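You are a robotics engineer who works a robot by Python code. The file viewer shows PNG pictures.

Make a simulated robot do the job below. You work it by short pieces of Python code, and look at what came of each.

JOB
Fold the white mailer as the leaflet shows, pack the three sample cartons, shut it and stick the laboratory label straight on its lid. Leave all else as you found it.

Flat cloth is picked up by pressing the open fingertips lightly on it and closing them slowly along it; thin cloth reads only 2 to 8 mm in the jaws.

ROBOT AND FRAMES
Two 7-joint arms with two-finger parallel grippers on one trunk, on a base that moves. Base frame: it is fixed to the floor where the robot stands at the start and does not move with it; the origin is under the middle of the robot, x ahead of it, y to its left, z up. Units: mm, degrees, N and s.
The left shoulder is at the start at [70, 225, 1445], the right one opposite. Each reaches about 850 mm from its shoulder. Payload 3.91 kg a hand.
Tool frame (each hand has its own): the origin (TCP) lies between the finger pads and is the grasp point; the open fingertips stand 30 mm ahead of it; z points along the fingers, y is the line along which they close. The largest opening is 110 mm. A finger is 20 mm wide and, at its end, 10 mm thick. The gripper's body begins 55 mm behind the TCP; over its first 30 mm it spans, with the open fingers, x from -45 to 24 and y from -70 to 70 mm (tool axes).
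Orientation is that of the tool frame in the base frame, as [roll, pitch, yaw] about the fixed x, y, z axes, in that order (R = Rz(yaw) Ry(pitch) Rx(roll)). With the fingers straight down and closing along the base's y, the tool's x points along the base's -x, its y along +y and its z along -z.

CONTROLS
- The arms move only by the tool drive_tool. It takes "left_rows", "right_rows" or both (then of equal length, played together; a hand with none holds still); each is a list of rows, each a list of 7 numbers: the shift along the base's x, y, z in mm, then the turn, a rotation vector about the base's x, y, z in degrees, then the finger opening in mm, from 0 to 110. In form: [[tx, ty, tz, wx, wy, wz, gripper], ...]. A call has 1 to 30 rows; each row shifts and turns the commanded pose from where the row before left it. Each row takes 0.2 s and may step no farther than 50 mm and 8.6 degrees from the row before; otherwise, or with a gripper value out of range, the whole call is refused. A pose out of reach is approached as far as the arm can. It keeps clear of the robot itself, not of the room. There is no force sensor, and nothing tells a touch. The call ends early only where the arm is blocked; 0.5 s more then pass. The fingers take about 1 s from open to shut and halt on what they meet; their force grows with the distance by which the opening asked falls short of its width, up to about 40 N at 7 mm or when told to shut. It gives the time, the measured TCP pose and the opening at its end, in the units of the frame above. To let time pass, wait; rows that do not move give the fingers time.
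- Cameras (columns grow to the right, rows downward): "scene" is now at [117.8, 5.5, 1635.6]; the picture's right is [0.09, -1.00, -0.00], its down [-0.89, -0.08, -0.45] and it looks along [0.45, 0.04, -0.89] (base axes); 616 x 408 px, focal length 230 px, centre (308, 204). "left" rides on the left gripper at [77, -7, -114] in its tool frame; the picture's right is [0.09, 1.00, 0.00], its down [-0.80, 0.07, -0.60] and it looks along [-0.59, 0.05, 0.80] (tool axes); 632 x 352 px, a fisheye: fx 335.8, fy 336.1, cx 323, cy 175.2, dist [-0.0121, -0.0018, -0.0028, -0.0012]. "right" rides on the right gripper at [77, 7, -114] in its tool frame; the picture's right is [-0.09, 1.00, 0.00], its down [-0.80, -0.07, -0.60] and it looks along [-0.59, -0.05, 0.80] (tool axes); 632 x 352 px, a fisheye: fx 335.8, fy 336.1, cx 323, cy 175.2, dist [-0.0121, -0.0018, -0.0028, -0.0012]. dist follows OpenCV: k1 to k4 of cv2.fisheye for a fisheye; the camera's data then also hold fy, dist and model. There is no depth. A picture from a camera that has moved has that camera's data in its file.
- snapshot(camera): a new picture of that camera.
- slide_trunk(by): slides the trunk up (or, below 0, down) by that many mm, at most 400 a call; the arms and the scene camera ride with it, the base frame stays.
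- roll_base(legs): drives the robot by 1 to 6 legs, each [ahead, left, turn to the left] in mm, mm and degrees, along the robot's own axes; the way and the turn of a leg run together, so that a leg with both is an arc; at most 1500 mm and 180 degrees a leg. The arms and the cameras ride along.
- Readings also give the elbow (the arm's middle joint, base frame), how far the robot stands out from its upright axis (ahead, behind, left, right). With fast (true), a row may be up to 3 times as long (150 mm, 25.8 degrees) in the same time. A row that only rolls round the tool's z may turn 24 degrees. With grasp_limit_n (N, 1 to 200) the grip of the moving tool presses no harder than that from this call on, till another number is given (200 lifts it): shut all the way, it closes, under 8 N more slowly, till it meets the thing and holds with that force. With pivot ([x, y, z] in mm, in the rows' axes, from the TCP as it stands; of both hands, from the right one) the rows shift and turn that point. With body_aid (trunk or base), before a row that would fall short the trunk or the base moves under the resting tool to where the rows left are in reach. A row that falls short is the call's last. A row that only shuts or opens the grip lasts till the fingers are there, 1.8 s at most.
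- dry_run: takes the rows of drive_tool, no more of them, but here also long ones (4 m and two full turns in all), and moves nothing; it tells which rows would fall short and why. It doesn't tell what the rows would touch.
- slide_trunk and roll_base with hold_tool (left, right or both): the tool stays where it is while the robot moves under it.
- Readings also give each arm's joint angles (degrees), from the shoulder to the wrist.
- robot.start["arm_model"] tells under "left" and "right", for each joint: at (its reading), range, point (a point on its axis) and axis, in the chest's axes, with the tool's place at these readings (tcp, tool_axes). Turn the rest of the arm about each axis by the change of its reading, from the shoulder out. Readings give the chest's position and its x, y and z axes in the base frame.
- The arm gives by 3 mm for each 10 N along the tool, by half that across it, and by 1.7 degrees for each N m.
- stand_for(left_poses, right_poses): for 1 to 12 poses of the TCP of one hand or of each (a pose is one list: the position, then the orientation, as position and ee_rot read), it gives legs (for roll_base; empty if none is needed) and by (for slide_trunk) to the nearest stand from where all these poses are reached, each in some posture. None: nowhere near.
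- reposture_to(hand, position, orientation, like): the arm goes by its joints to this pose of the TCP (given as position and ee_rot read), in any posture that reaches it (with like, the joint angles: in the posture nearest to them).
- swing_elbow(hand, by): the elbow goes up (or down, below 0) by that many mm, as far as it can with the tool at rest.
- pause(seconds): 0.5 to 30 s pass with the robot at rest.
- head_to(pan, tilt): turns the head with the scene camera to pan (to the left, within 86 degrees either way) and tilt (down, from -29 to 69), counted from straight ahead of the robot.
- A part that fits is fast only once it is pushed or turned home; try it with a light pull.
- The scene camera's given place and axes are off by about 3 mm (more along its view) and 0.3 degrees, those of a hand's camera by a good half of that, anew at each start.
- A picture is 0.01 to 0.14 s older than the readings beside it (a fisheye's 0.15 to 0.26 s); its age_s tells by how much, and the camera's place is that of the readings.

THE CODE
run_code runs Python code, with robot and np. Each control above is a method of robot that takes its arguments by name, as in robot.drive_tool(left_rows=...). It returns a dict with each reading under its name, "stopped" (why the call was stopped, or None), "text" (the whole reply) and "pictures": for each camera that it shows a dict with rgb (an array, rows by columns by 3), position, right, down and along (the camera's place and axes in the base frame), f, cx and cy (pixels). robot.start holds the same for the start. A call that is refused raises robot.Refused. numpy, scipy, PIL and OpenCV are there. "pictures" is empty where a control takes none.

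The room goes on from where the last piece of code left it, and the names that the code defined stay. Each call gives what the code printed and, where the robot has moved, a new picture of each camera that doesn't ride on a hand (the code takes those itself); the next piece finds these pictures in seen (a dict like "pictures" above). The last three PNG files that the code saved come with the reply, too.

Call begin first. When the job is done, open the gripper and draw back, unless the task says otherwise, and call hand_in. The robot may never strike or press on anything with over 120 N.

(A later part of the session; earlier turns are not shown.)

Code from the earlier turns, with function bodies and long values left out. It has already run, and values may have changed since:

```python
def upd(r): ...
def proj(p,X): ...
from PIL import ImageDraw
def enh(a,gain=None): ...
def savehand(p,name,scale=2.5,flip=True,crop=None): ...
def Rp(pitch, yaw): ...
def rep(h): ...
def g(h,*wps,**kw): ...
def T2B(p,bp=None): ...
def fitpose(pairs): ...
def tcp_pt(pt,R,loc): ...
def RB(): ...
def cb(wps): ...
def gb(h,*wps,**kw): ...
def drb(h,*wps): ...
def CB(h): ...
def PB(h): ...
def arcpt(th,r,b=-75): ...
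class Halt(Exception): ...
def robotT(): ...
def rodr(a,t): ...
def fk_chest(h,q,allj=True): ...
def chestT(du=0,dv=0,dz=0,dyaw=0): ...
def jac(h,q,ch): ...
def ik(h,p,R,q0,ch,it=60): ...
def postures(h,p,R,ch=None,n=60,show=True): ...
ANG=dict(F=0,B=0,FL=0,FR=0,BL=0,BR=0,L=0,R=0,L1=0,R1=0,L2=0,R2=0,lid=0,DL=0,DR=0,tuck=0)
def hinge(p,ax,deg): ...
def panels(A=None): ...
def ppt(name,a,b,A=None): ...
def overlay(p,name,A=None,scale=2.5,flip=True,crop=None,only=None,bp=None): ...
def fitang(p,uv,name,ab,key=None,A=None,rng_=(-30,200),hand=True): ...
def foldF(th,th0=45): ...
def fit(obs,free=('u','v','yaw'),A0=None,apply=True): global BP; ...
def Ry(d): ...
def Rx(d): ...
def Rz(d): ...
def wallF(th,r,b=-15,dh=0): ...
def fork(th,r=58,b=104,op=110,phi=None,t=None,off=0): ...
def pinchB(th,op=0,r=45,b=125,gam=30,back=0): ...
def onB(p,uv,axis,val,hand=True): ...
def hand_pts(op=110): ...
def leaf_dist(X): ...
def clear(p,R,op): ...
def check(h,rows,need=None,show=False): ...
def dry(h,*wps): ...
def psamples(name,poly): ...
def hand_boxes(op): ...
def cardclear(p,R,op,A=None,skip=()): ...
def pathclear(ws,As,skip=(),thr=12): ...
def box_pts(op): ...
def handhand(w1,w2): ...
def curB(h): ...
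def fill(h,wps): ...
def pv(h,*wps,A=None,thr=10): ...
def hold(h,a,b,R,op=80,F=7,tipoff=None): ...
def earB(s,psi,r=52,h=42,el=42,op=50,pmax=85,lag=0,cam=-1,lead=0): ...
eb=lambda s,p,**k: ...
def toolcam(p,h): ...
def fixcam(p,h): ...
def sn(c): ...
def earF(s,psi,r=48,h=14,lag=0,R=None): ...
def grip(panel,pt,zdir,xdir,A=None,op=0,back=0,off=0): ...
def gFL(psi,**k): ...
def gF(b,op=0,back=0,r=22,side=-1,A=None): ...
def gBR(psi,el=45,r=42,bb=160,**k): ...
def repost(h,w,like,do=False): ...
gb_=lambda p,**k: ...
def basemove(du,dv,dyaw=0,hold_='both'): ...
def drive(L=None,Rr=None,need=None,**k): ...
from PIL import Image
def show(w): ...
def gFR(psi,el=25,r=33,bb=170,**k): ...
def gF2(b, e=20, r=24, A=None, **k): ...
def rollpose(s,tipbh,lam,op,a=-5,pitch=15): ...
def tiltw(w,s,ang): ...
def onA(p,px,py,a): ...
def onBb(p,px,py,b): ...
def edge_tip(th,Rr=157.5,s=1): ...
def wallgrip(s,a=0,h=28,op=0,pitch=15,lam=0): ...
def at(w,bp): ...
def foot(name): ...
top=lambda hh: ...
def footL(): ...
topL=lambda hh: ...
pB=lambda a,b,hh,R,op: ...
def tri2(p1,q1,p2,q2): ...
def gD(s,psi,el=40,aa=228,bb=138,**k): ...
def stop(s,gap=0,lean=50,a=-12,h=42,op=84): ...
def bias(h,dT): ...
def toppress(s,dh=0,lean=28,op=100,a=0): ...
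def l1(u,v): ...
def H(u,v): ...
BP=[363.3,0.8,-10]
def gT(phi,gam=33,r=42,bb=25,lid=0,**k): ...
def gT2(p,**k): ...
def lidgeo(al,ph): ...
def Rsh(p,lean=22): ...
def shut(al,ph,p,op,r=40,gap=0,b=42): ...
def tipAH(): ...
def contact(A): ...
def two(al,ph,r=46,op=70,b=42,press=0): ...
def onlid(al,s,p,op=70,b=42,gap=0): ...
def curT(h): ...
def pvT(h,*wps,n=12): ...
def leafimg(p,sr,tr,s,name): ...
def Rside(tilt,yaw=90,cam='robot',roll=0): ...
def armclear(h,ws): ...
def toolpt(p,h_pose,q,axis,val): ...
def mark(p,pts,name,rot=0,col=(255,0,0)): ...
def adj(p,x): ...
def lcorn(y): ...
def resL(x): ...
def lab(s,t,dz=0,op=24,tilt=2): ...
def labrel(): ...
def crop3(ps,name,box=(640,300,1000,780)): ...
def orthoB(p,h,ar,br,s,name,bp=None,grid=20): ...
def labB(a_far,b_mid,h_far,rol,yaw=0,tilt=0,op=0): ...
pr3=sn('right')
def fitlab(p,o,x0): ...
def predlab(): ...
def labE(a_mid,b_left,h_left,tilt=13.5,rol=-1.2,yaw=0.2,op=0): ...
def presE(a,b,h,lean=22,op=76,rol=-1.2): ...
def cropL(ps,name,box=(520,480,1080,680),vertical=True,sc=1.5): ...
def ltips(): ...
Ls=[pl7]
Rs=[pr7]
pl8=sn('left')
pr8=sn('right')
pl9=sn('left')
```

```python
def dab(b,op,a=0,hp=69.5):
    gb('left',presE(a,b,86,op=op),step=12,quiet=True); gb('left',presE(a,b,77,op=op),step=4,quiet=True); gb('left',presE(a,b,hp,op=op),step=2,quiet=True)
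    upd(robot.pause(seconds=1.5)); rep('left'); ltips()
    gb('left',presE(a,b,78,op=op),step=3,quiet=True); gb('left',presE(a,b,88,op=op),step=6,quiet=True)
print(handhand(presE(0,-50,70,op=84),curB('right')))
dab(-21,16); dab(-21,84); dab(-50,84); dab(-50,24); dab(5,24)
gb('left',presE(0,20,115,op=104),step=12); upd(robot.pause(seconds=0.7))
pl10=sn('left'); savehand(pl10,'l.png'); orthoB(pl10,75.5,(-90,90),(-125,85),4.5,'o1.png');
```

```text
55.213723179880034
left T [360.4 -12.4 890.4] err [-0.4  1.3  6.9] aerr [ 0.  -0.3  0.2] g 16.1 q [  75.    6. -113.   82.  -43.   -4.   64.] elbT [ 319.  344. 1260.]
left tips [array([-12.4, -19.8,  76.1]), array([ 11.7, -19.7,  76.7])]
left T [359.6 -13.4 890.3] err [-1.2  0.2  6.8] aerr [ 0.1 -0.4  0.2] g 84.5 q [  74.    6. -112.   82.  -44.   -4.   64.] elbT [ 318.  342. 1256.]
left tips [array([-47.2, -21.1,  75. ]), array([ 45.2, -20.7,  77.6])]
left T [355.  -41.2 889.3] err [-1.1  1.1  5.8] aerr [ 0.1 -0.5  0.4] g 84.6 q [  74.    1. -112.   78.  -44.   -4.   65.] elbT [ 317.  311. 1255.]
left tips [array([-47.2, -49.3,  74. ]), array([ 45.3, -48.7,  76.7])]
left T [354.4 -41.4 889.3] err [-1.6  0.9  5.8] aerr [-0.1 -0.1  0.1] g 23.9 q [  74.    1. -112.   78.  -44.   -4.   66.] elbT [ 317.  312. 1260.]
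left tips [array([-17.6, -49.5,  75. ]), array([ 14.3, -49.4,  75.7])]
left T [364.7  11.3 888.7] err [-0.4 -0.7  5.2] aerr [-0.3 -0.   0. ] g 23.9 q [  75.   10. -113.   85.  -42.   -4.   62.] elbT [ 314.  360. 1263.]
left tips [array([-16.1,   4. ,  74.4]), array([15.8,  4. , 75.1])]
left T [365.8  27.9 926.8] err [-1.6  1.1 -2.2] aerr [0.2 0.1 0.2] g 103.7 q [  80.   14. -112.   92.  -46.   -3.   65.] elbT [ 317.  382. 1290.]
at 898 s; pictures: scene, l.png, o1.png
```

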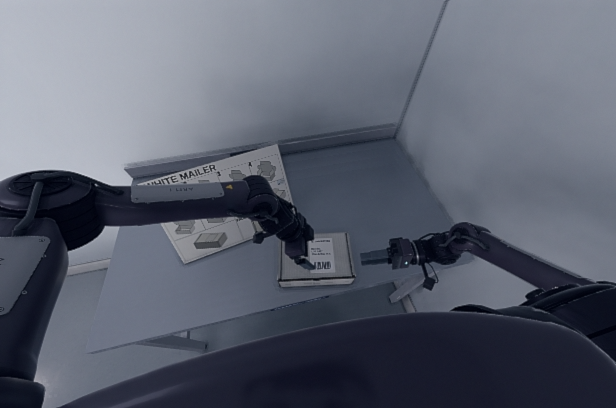

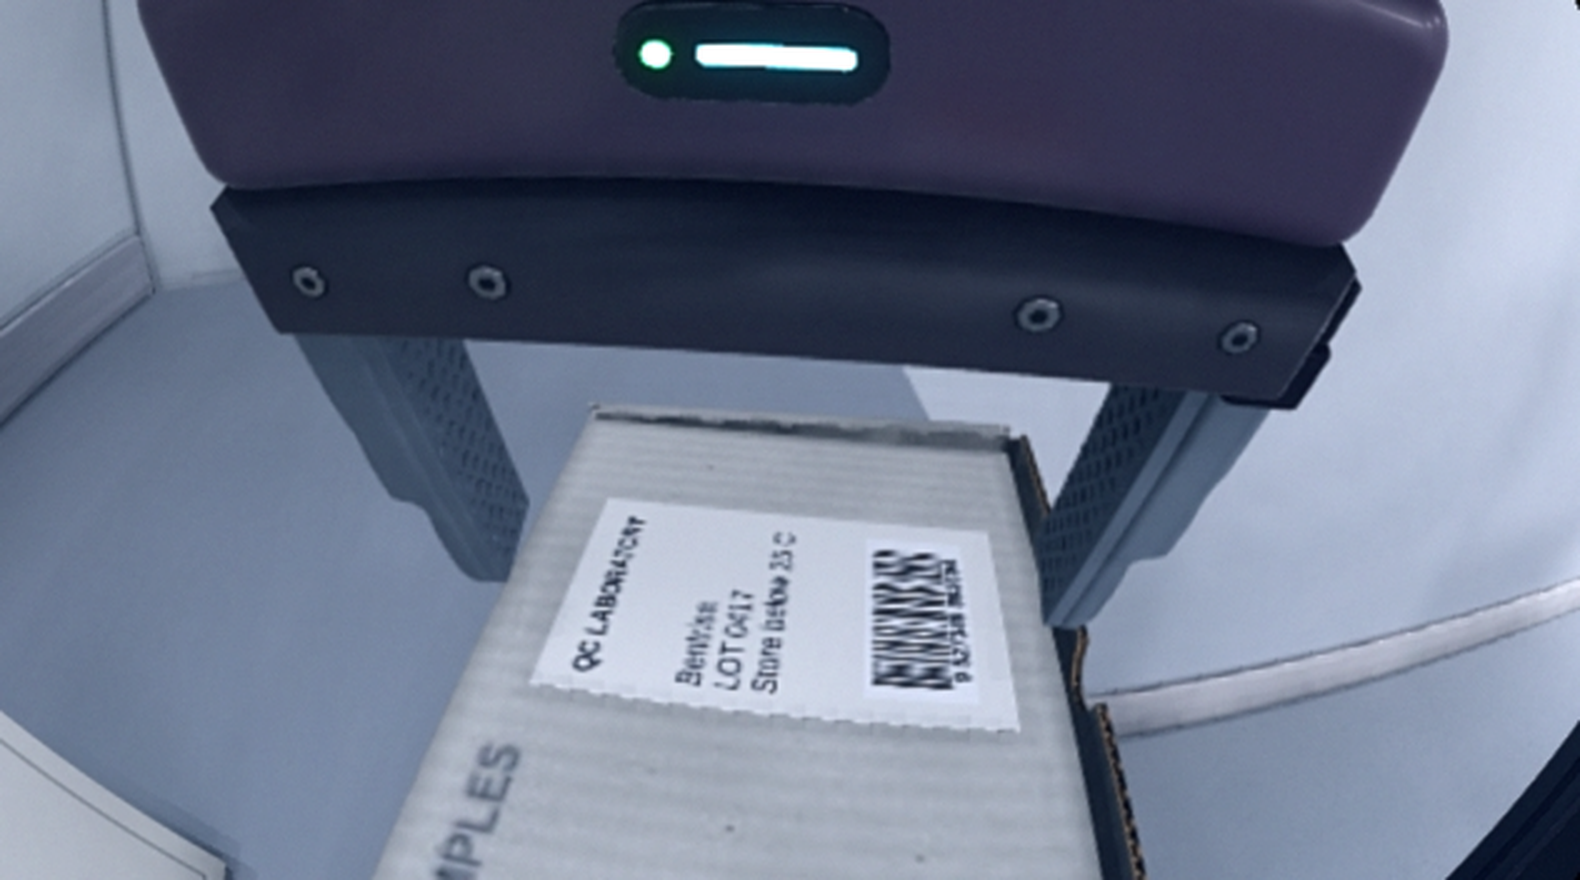

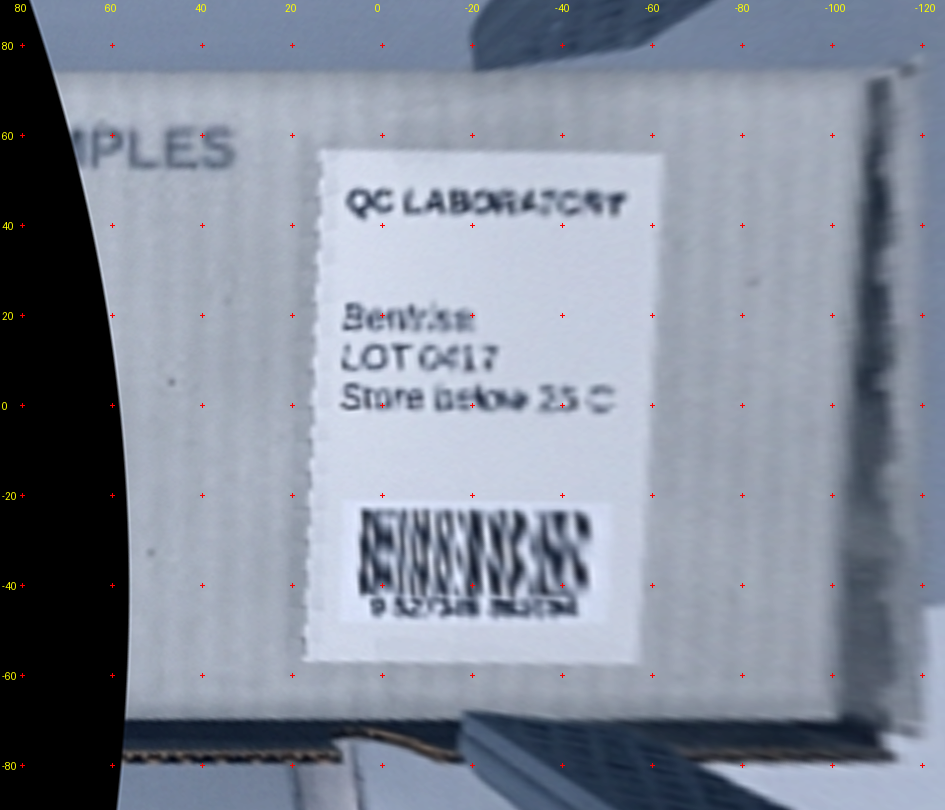

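```python
A0=30
gb('left',presE(A0,-21,88,op=60),step=12,quiet=True); gb('left',presE(A0,-21,78,op=60),step=4,quiet=True); gb('left',presE(A0,-21,73.5,op=60),step=2); upd(robot.pause(seconds=0.6)); ltips(); t0=sn('left')
gb('left',presE(A0-2,-21,73.5,op=66),step=2); upd(robot.pause(seconds=0.8)); rep('left'); ltips(); t1=sn('left')
cropL([t0,t1],'l.png',(380,330,1280,760),sc=1.1)
gb('left',presE(A0-2,-21,88,op=66),step=3,quiet=True)
gb('left',presE(0,20,115,op=104),step=12); upd(robot.pause(seconds=0.7))
pl11=sn('left'); orthoB(pl11,75.5,(-90,90),(-125,85),4.5,'o1.png');
```

```text
left T [390.6 -17.3 890.2] err [0.2 1.2 2.7] aerr [ 0.2 -0.1  0.1] g 59.9 q [  75.    4. -112.   76.  -44.    0.   61.] elbT [ 318.  327. 1263.]
left tips [array([ -3.9, -19.7,  75.3]), array([ 64. , -19.6,  76.9])]
left T [390.2 -17.3 890.2] err [1.8 0.9 2.7] aerr [-0.1 -0.3  0.1] g 65.4 q [  75.    4. -112.   76.  -44.   -0.   61.] elbT [ 319.  327. 1263.]
left T [390.2 -17.3 890.2] err [1.8 0.9 2.7] aerr [-0.1 -0.3  0.1] g 65.4 q [  75.    4. -112.   76.  -44.   -0.   61.] elbT [ 319.  327. 1263.]
left tips [array([ -6.9, -19.9,  75.3]), array([ 66.4, -19.8,  77.2])]
left T [368.3  28.  929. ] err [0.8 1.2 0. ] aerr [ 0.2 -0.1  0.2] g 103.5 q [  80.   14. -111.   92.  -46.   -3.   65.] elbT [ 322.  383. 1290.]
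at 907 s; pictures: scene, l.png, o1.png
```

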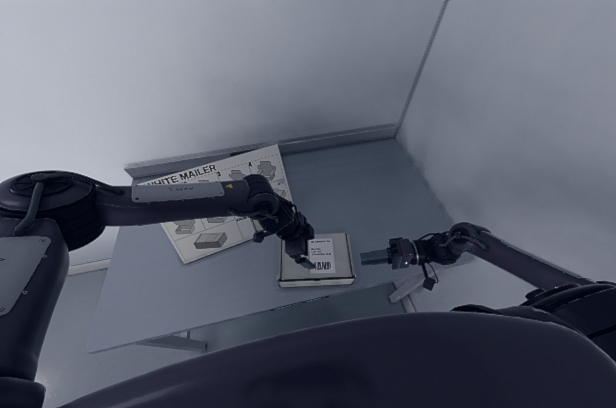

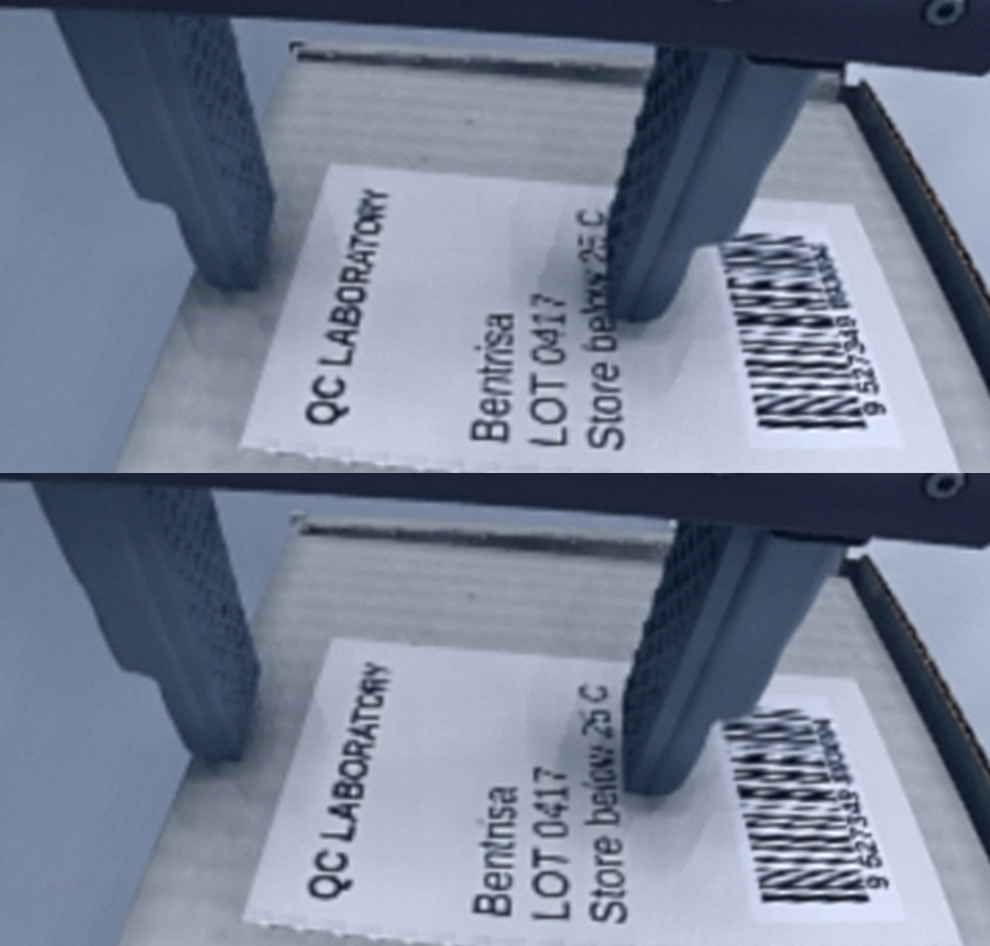

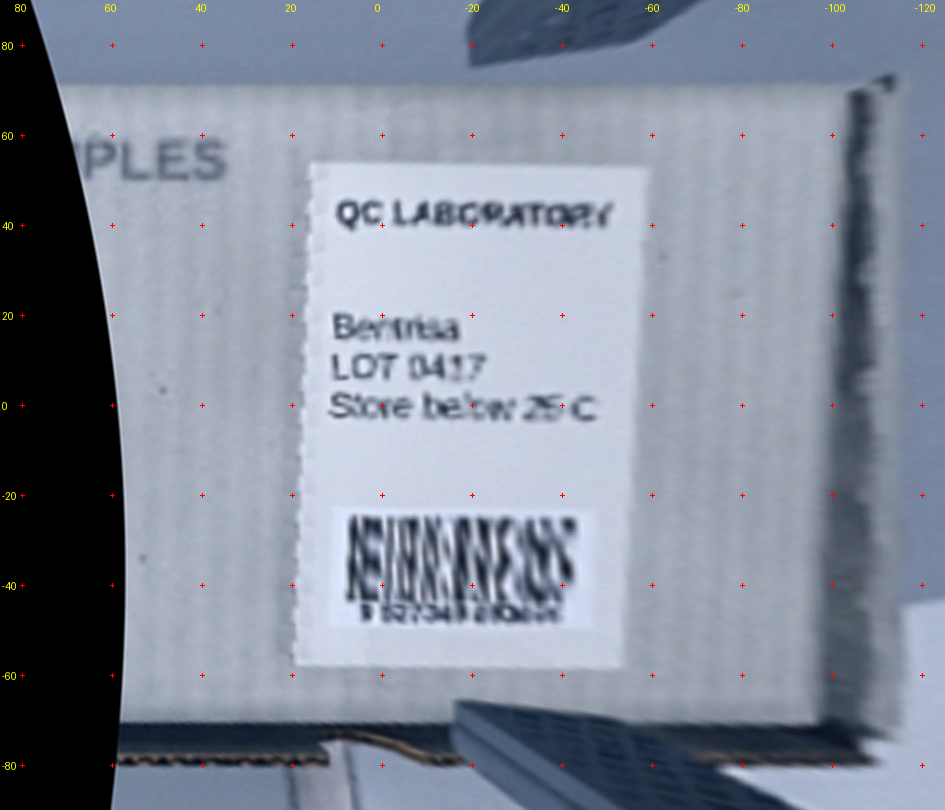

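```python
for n,q,b_ in [('side top',(985,543),-115),('side bot',(1340,550),-115),('front top',(985,580),-107),('front bot',(1325,562),-107)]:
    print(n,onBb(pr8,*q,b_))
for n,q,b_ in [('side top',(1210,403),-115),('side bot',(1540,380),-115),('front top',(1215,446),-107),('front bot',(1525,392),-107)]:
    print(n,onBb(pr3,*q,b_))
X,e=tri2(pr8,(985,580),pr3,(1215,446)); print(T2B(X).round(1),e)
pr=sn('right'); savehand(pr,'r.png'); print(ANG)
```

```text
side top [ -75.2 -115.    78.9]
side bot [ -74.5 -115.     5.6]
front top [ -76.2 -107.    75.1]
front bot [ -72.2 -107.    -0.2]
side top [ -76.4 -115.    77.6]
side bot [ -76.2 -115.     5.1]
front top [ -77.1 -107.    73.3]
front bot [ -72.5 -107.    -1.9]
[ -79.8 -112.3   78. ] 1.7
{'F': 87, 'B': 90, 'FL': 90, 'FR': 90, 'BL': 90, 'BR': 90, 'L': 90, 'R': 90, 'L1': 90, 'R1': 90, 'L2': 90, 'R2': 90, 'lid': 91, 'DL': 89, 'DR': 90.5, 'tuck': 88}
at 907 s; pictures: r.png
```

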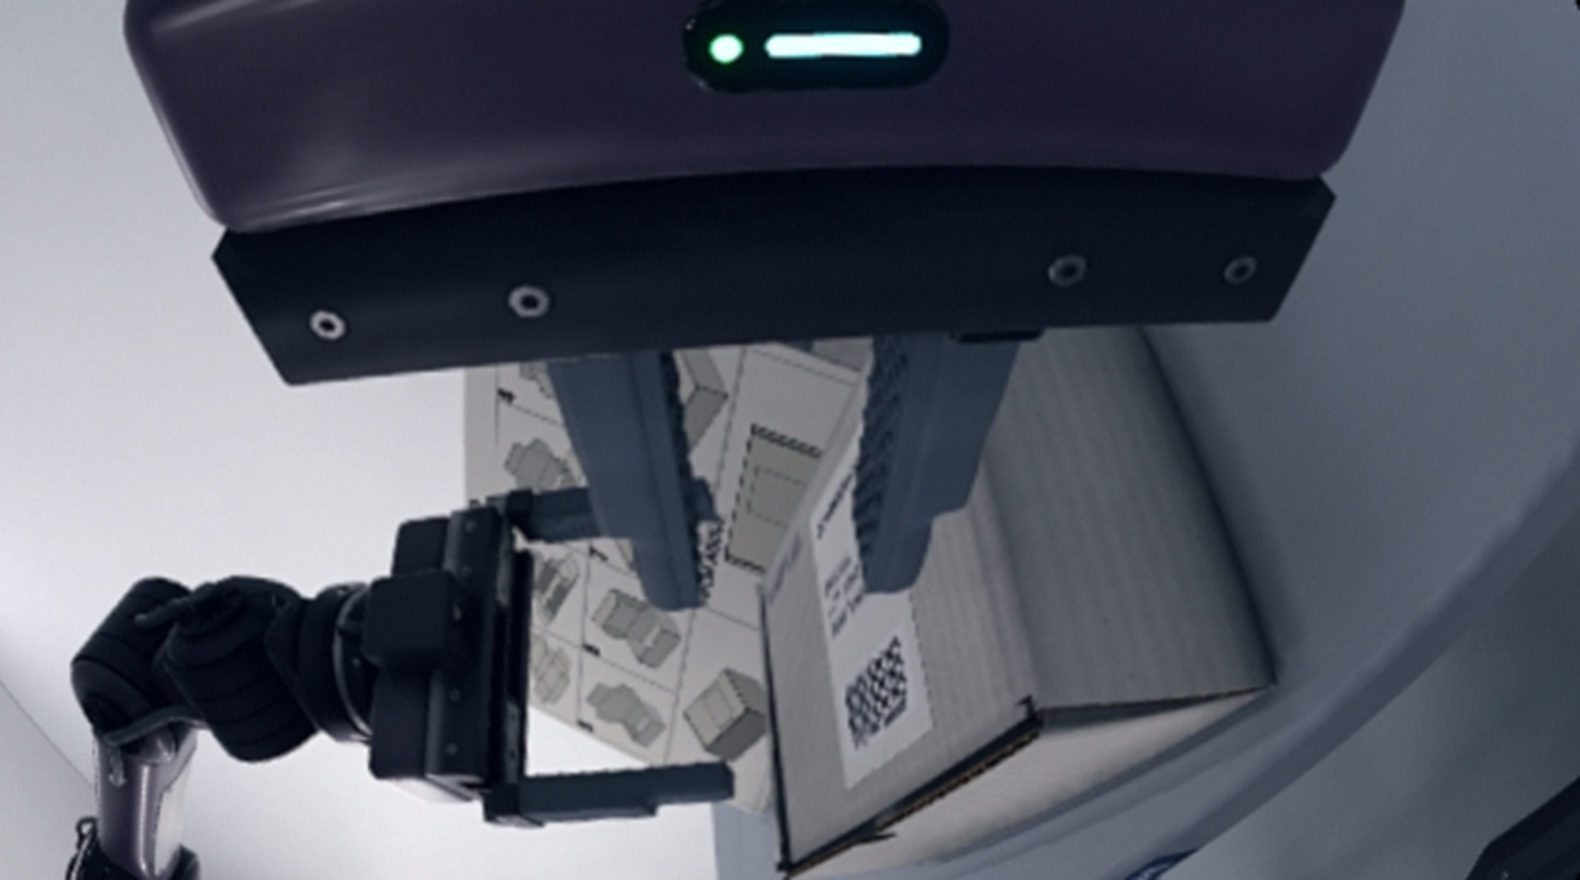

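```python
WL=[at(presE(0,40,170,op=104),BP),((300,300,1020),Rp(30,-95),104)]
armclear('left',pvT('left',*WL))
WR=[at(labE(2,-85,170,op=30),BP),((330,-220,1020),Rside(35,65),100)]
armclear('right',pvT('right',*WR))
```

```text
{'wall': 588, 'back': 487, 'leaf': 154, 'table': 195, 'tips': 122}
box 39 hand-hand 130
left {'wall': 596, 'back': 487, 'leaf': 163, 'table': 218, 'tips': 144}
every row is in reach 
arm axis: leaflet 289 wall 690 q [  93.   78. -115.  126.  -52.   11.   40.] elb [ 111.  614. 1346.]
{'wall': 181, 'back': 566, 'leaf': 296, 'table': 91, 'tips': 116}
box 37 hand-hand 131
right {'wall': 181, 'back': 566, 'leaf': 307, 'table': 111, 'tips': 137}
every row is in reach 
arm axis: leaflet 486 wall 188 q [-48.  64.  32. 111. -54.  27. 118.] elb [ -45. -400. 1254.]
at 907 s; pictures: scene
```

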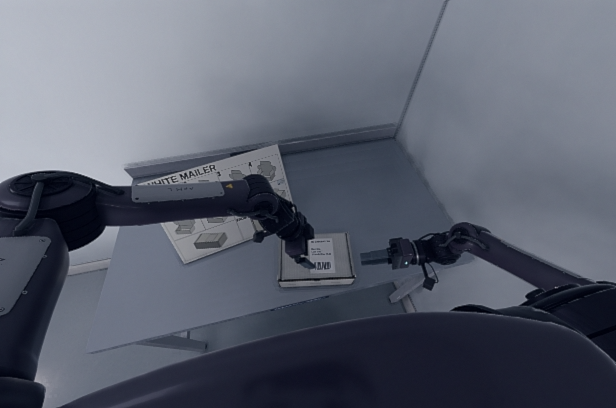

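```python
g('left',*WL,step=30); g('right',*WR,step=25); upd(robot.pause(seconds=10))
ps1=sn('scene'); orthoB(ps1,75.5,(-110,100),(-140,140),4,'o2.png')
im=Image.fromarray(enh(ps1['rgb'])).resize((1848,1224),Image.LANCZOS); d=ImageDraw.Draw(im)
for X in [(540,34,783),(454,440,783),(689,63,1039),(600,476,1040)]:
    u,v=proj(ps1,np.array(X,float)); d.ellipse([u*3-3,v*3-3,u*3+5,v*3+5],outline=(255,0,0))
im.crop((240,300,1540,1100)).save('s.png')
pr=sn('right'); savehand(pr,'r.png')
```

```text
left T [ 298.4  302.4 1018.9] err [-1.6  2.4 -1.1] aerr [ 0.1 -0.   0.2] g 103.5 q [  90.   79. -112.  126.  -53.   10.   40.] elbT [ 107.  619. 1343.]
right T [ 329.9 -216.  1021. ] err [-0.1  4.   1. ] aerr [-0.   0.4  0. ] g 99.8 q [-49.  65.  32. 111. -53.  27. 118.] elbT [ -45. -403. 1260.]
at 922 s; pictures: scene, o2.png, s.png, r.png
```

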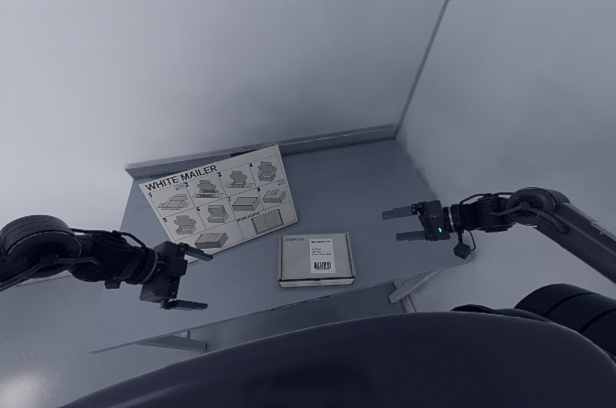

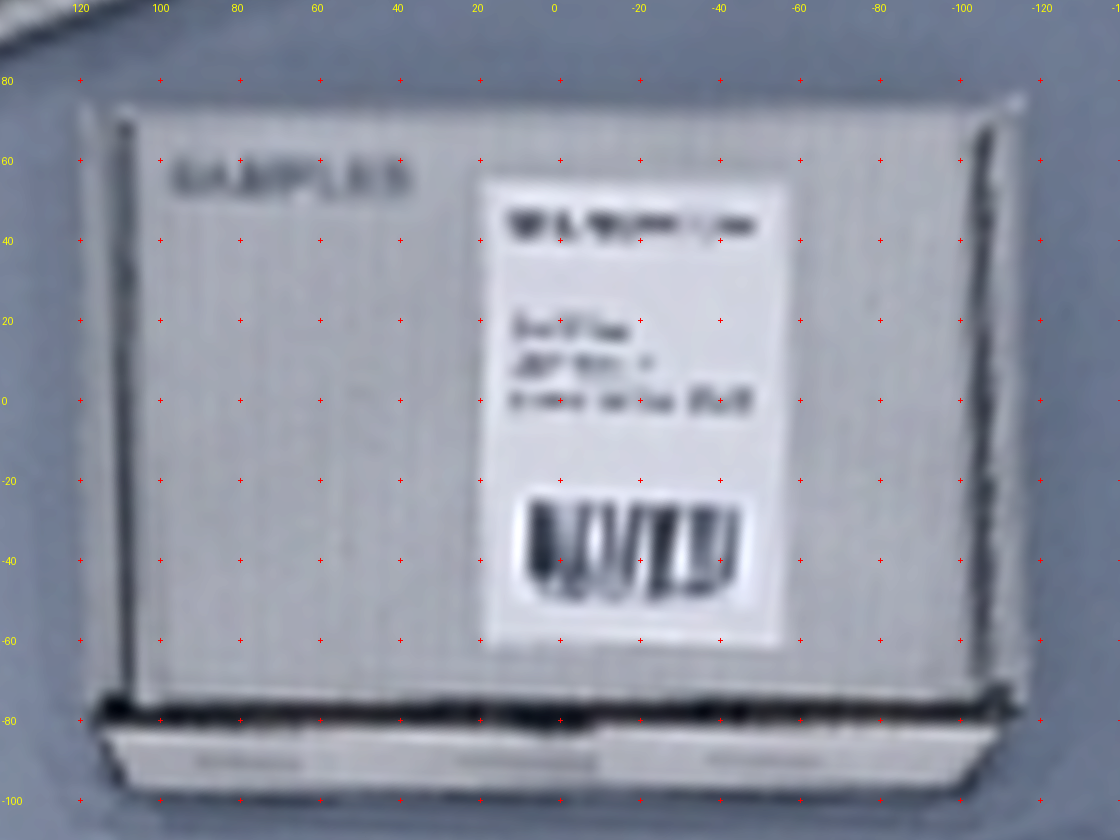

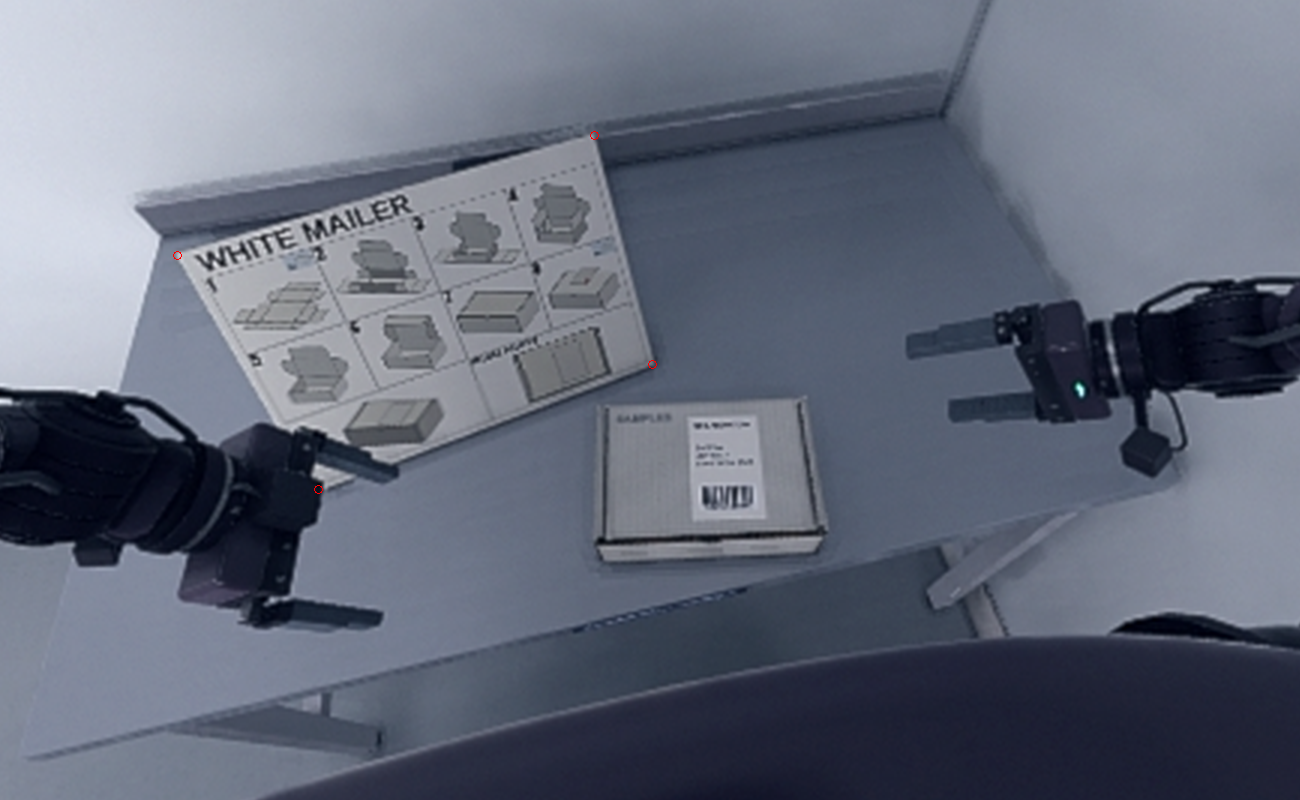

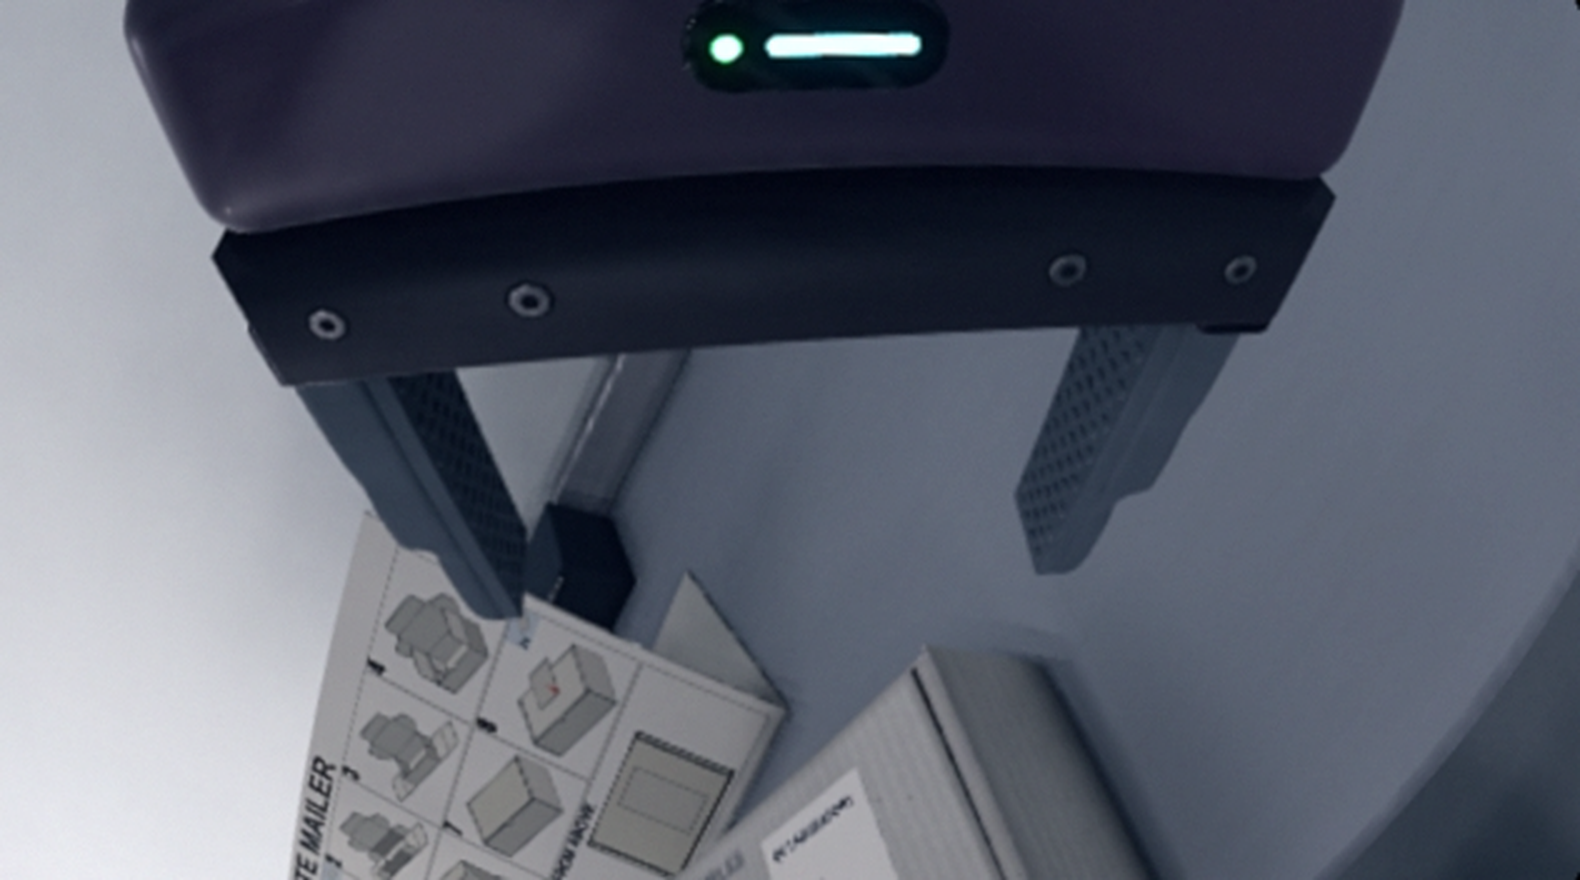

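Request:
hand_in()

```text
Handed in.
```

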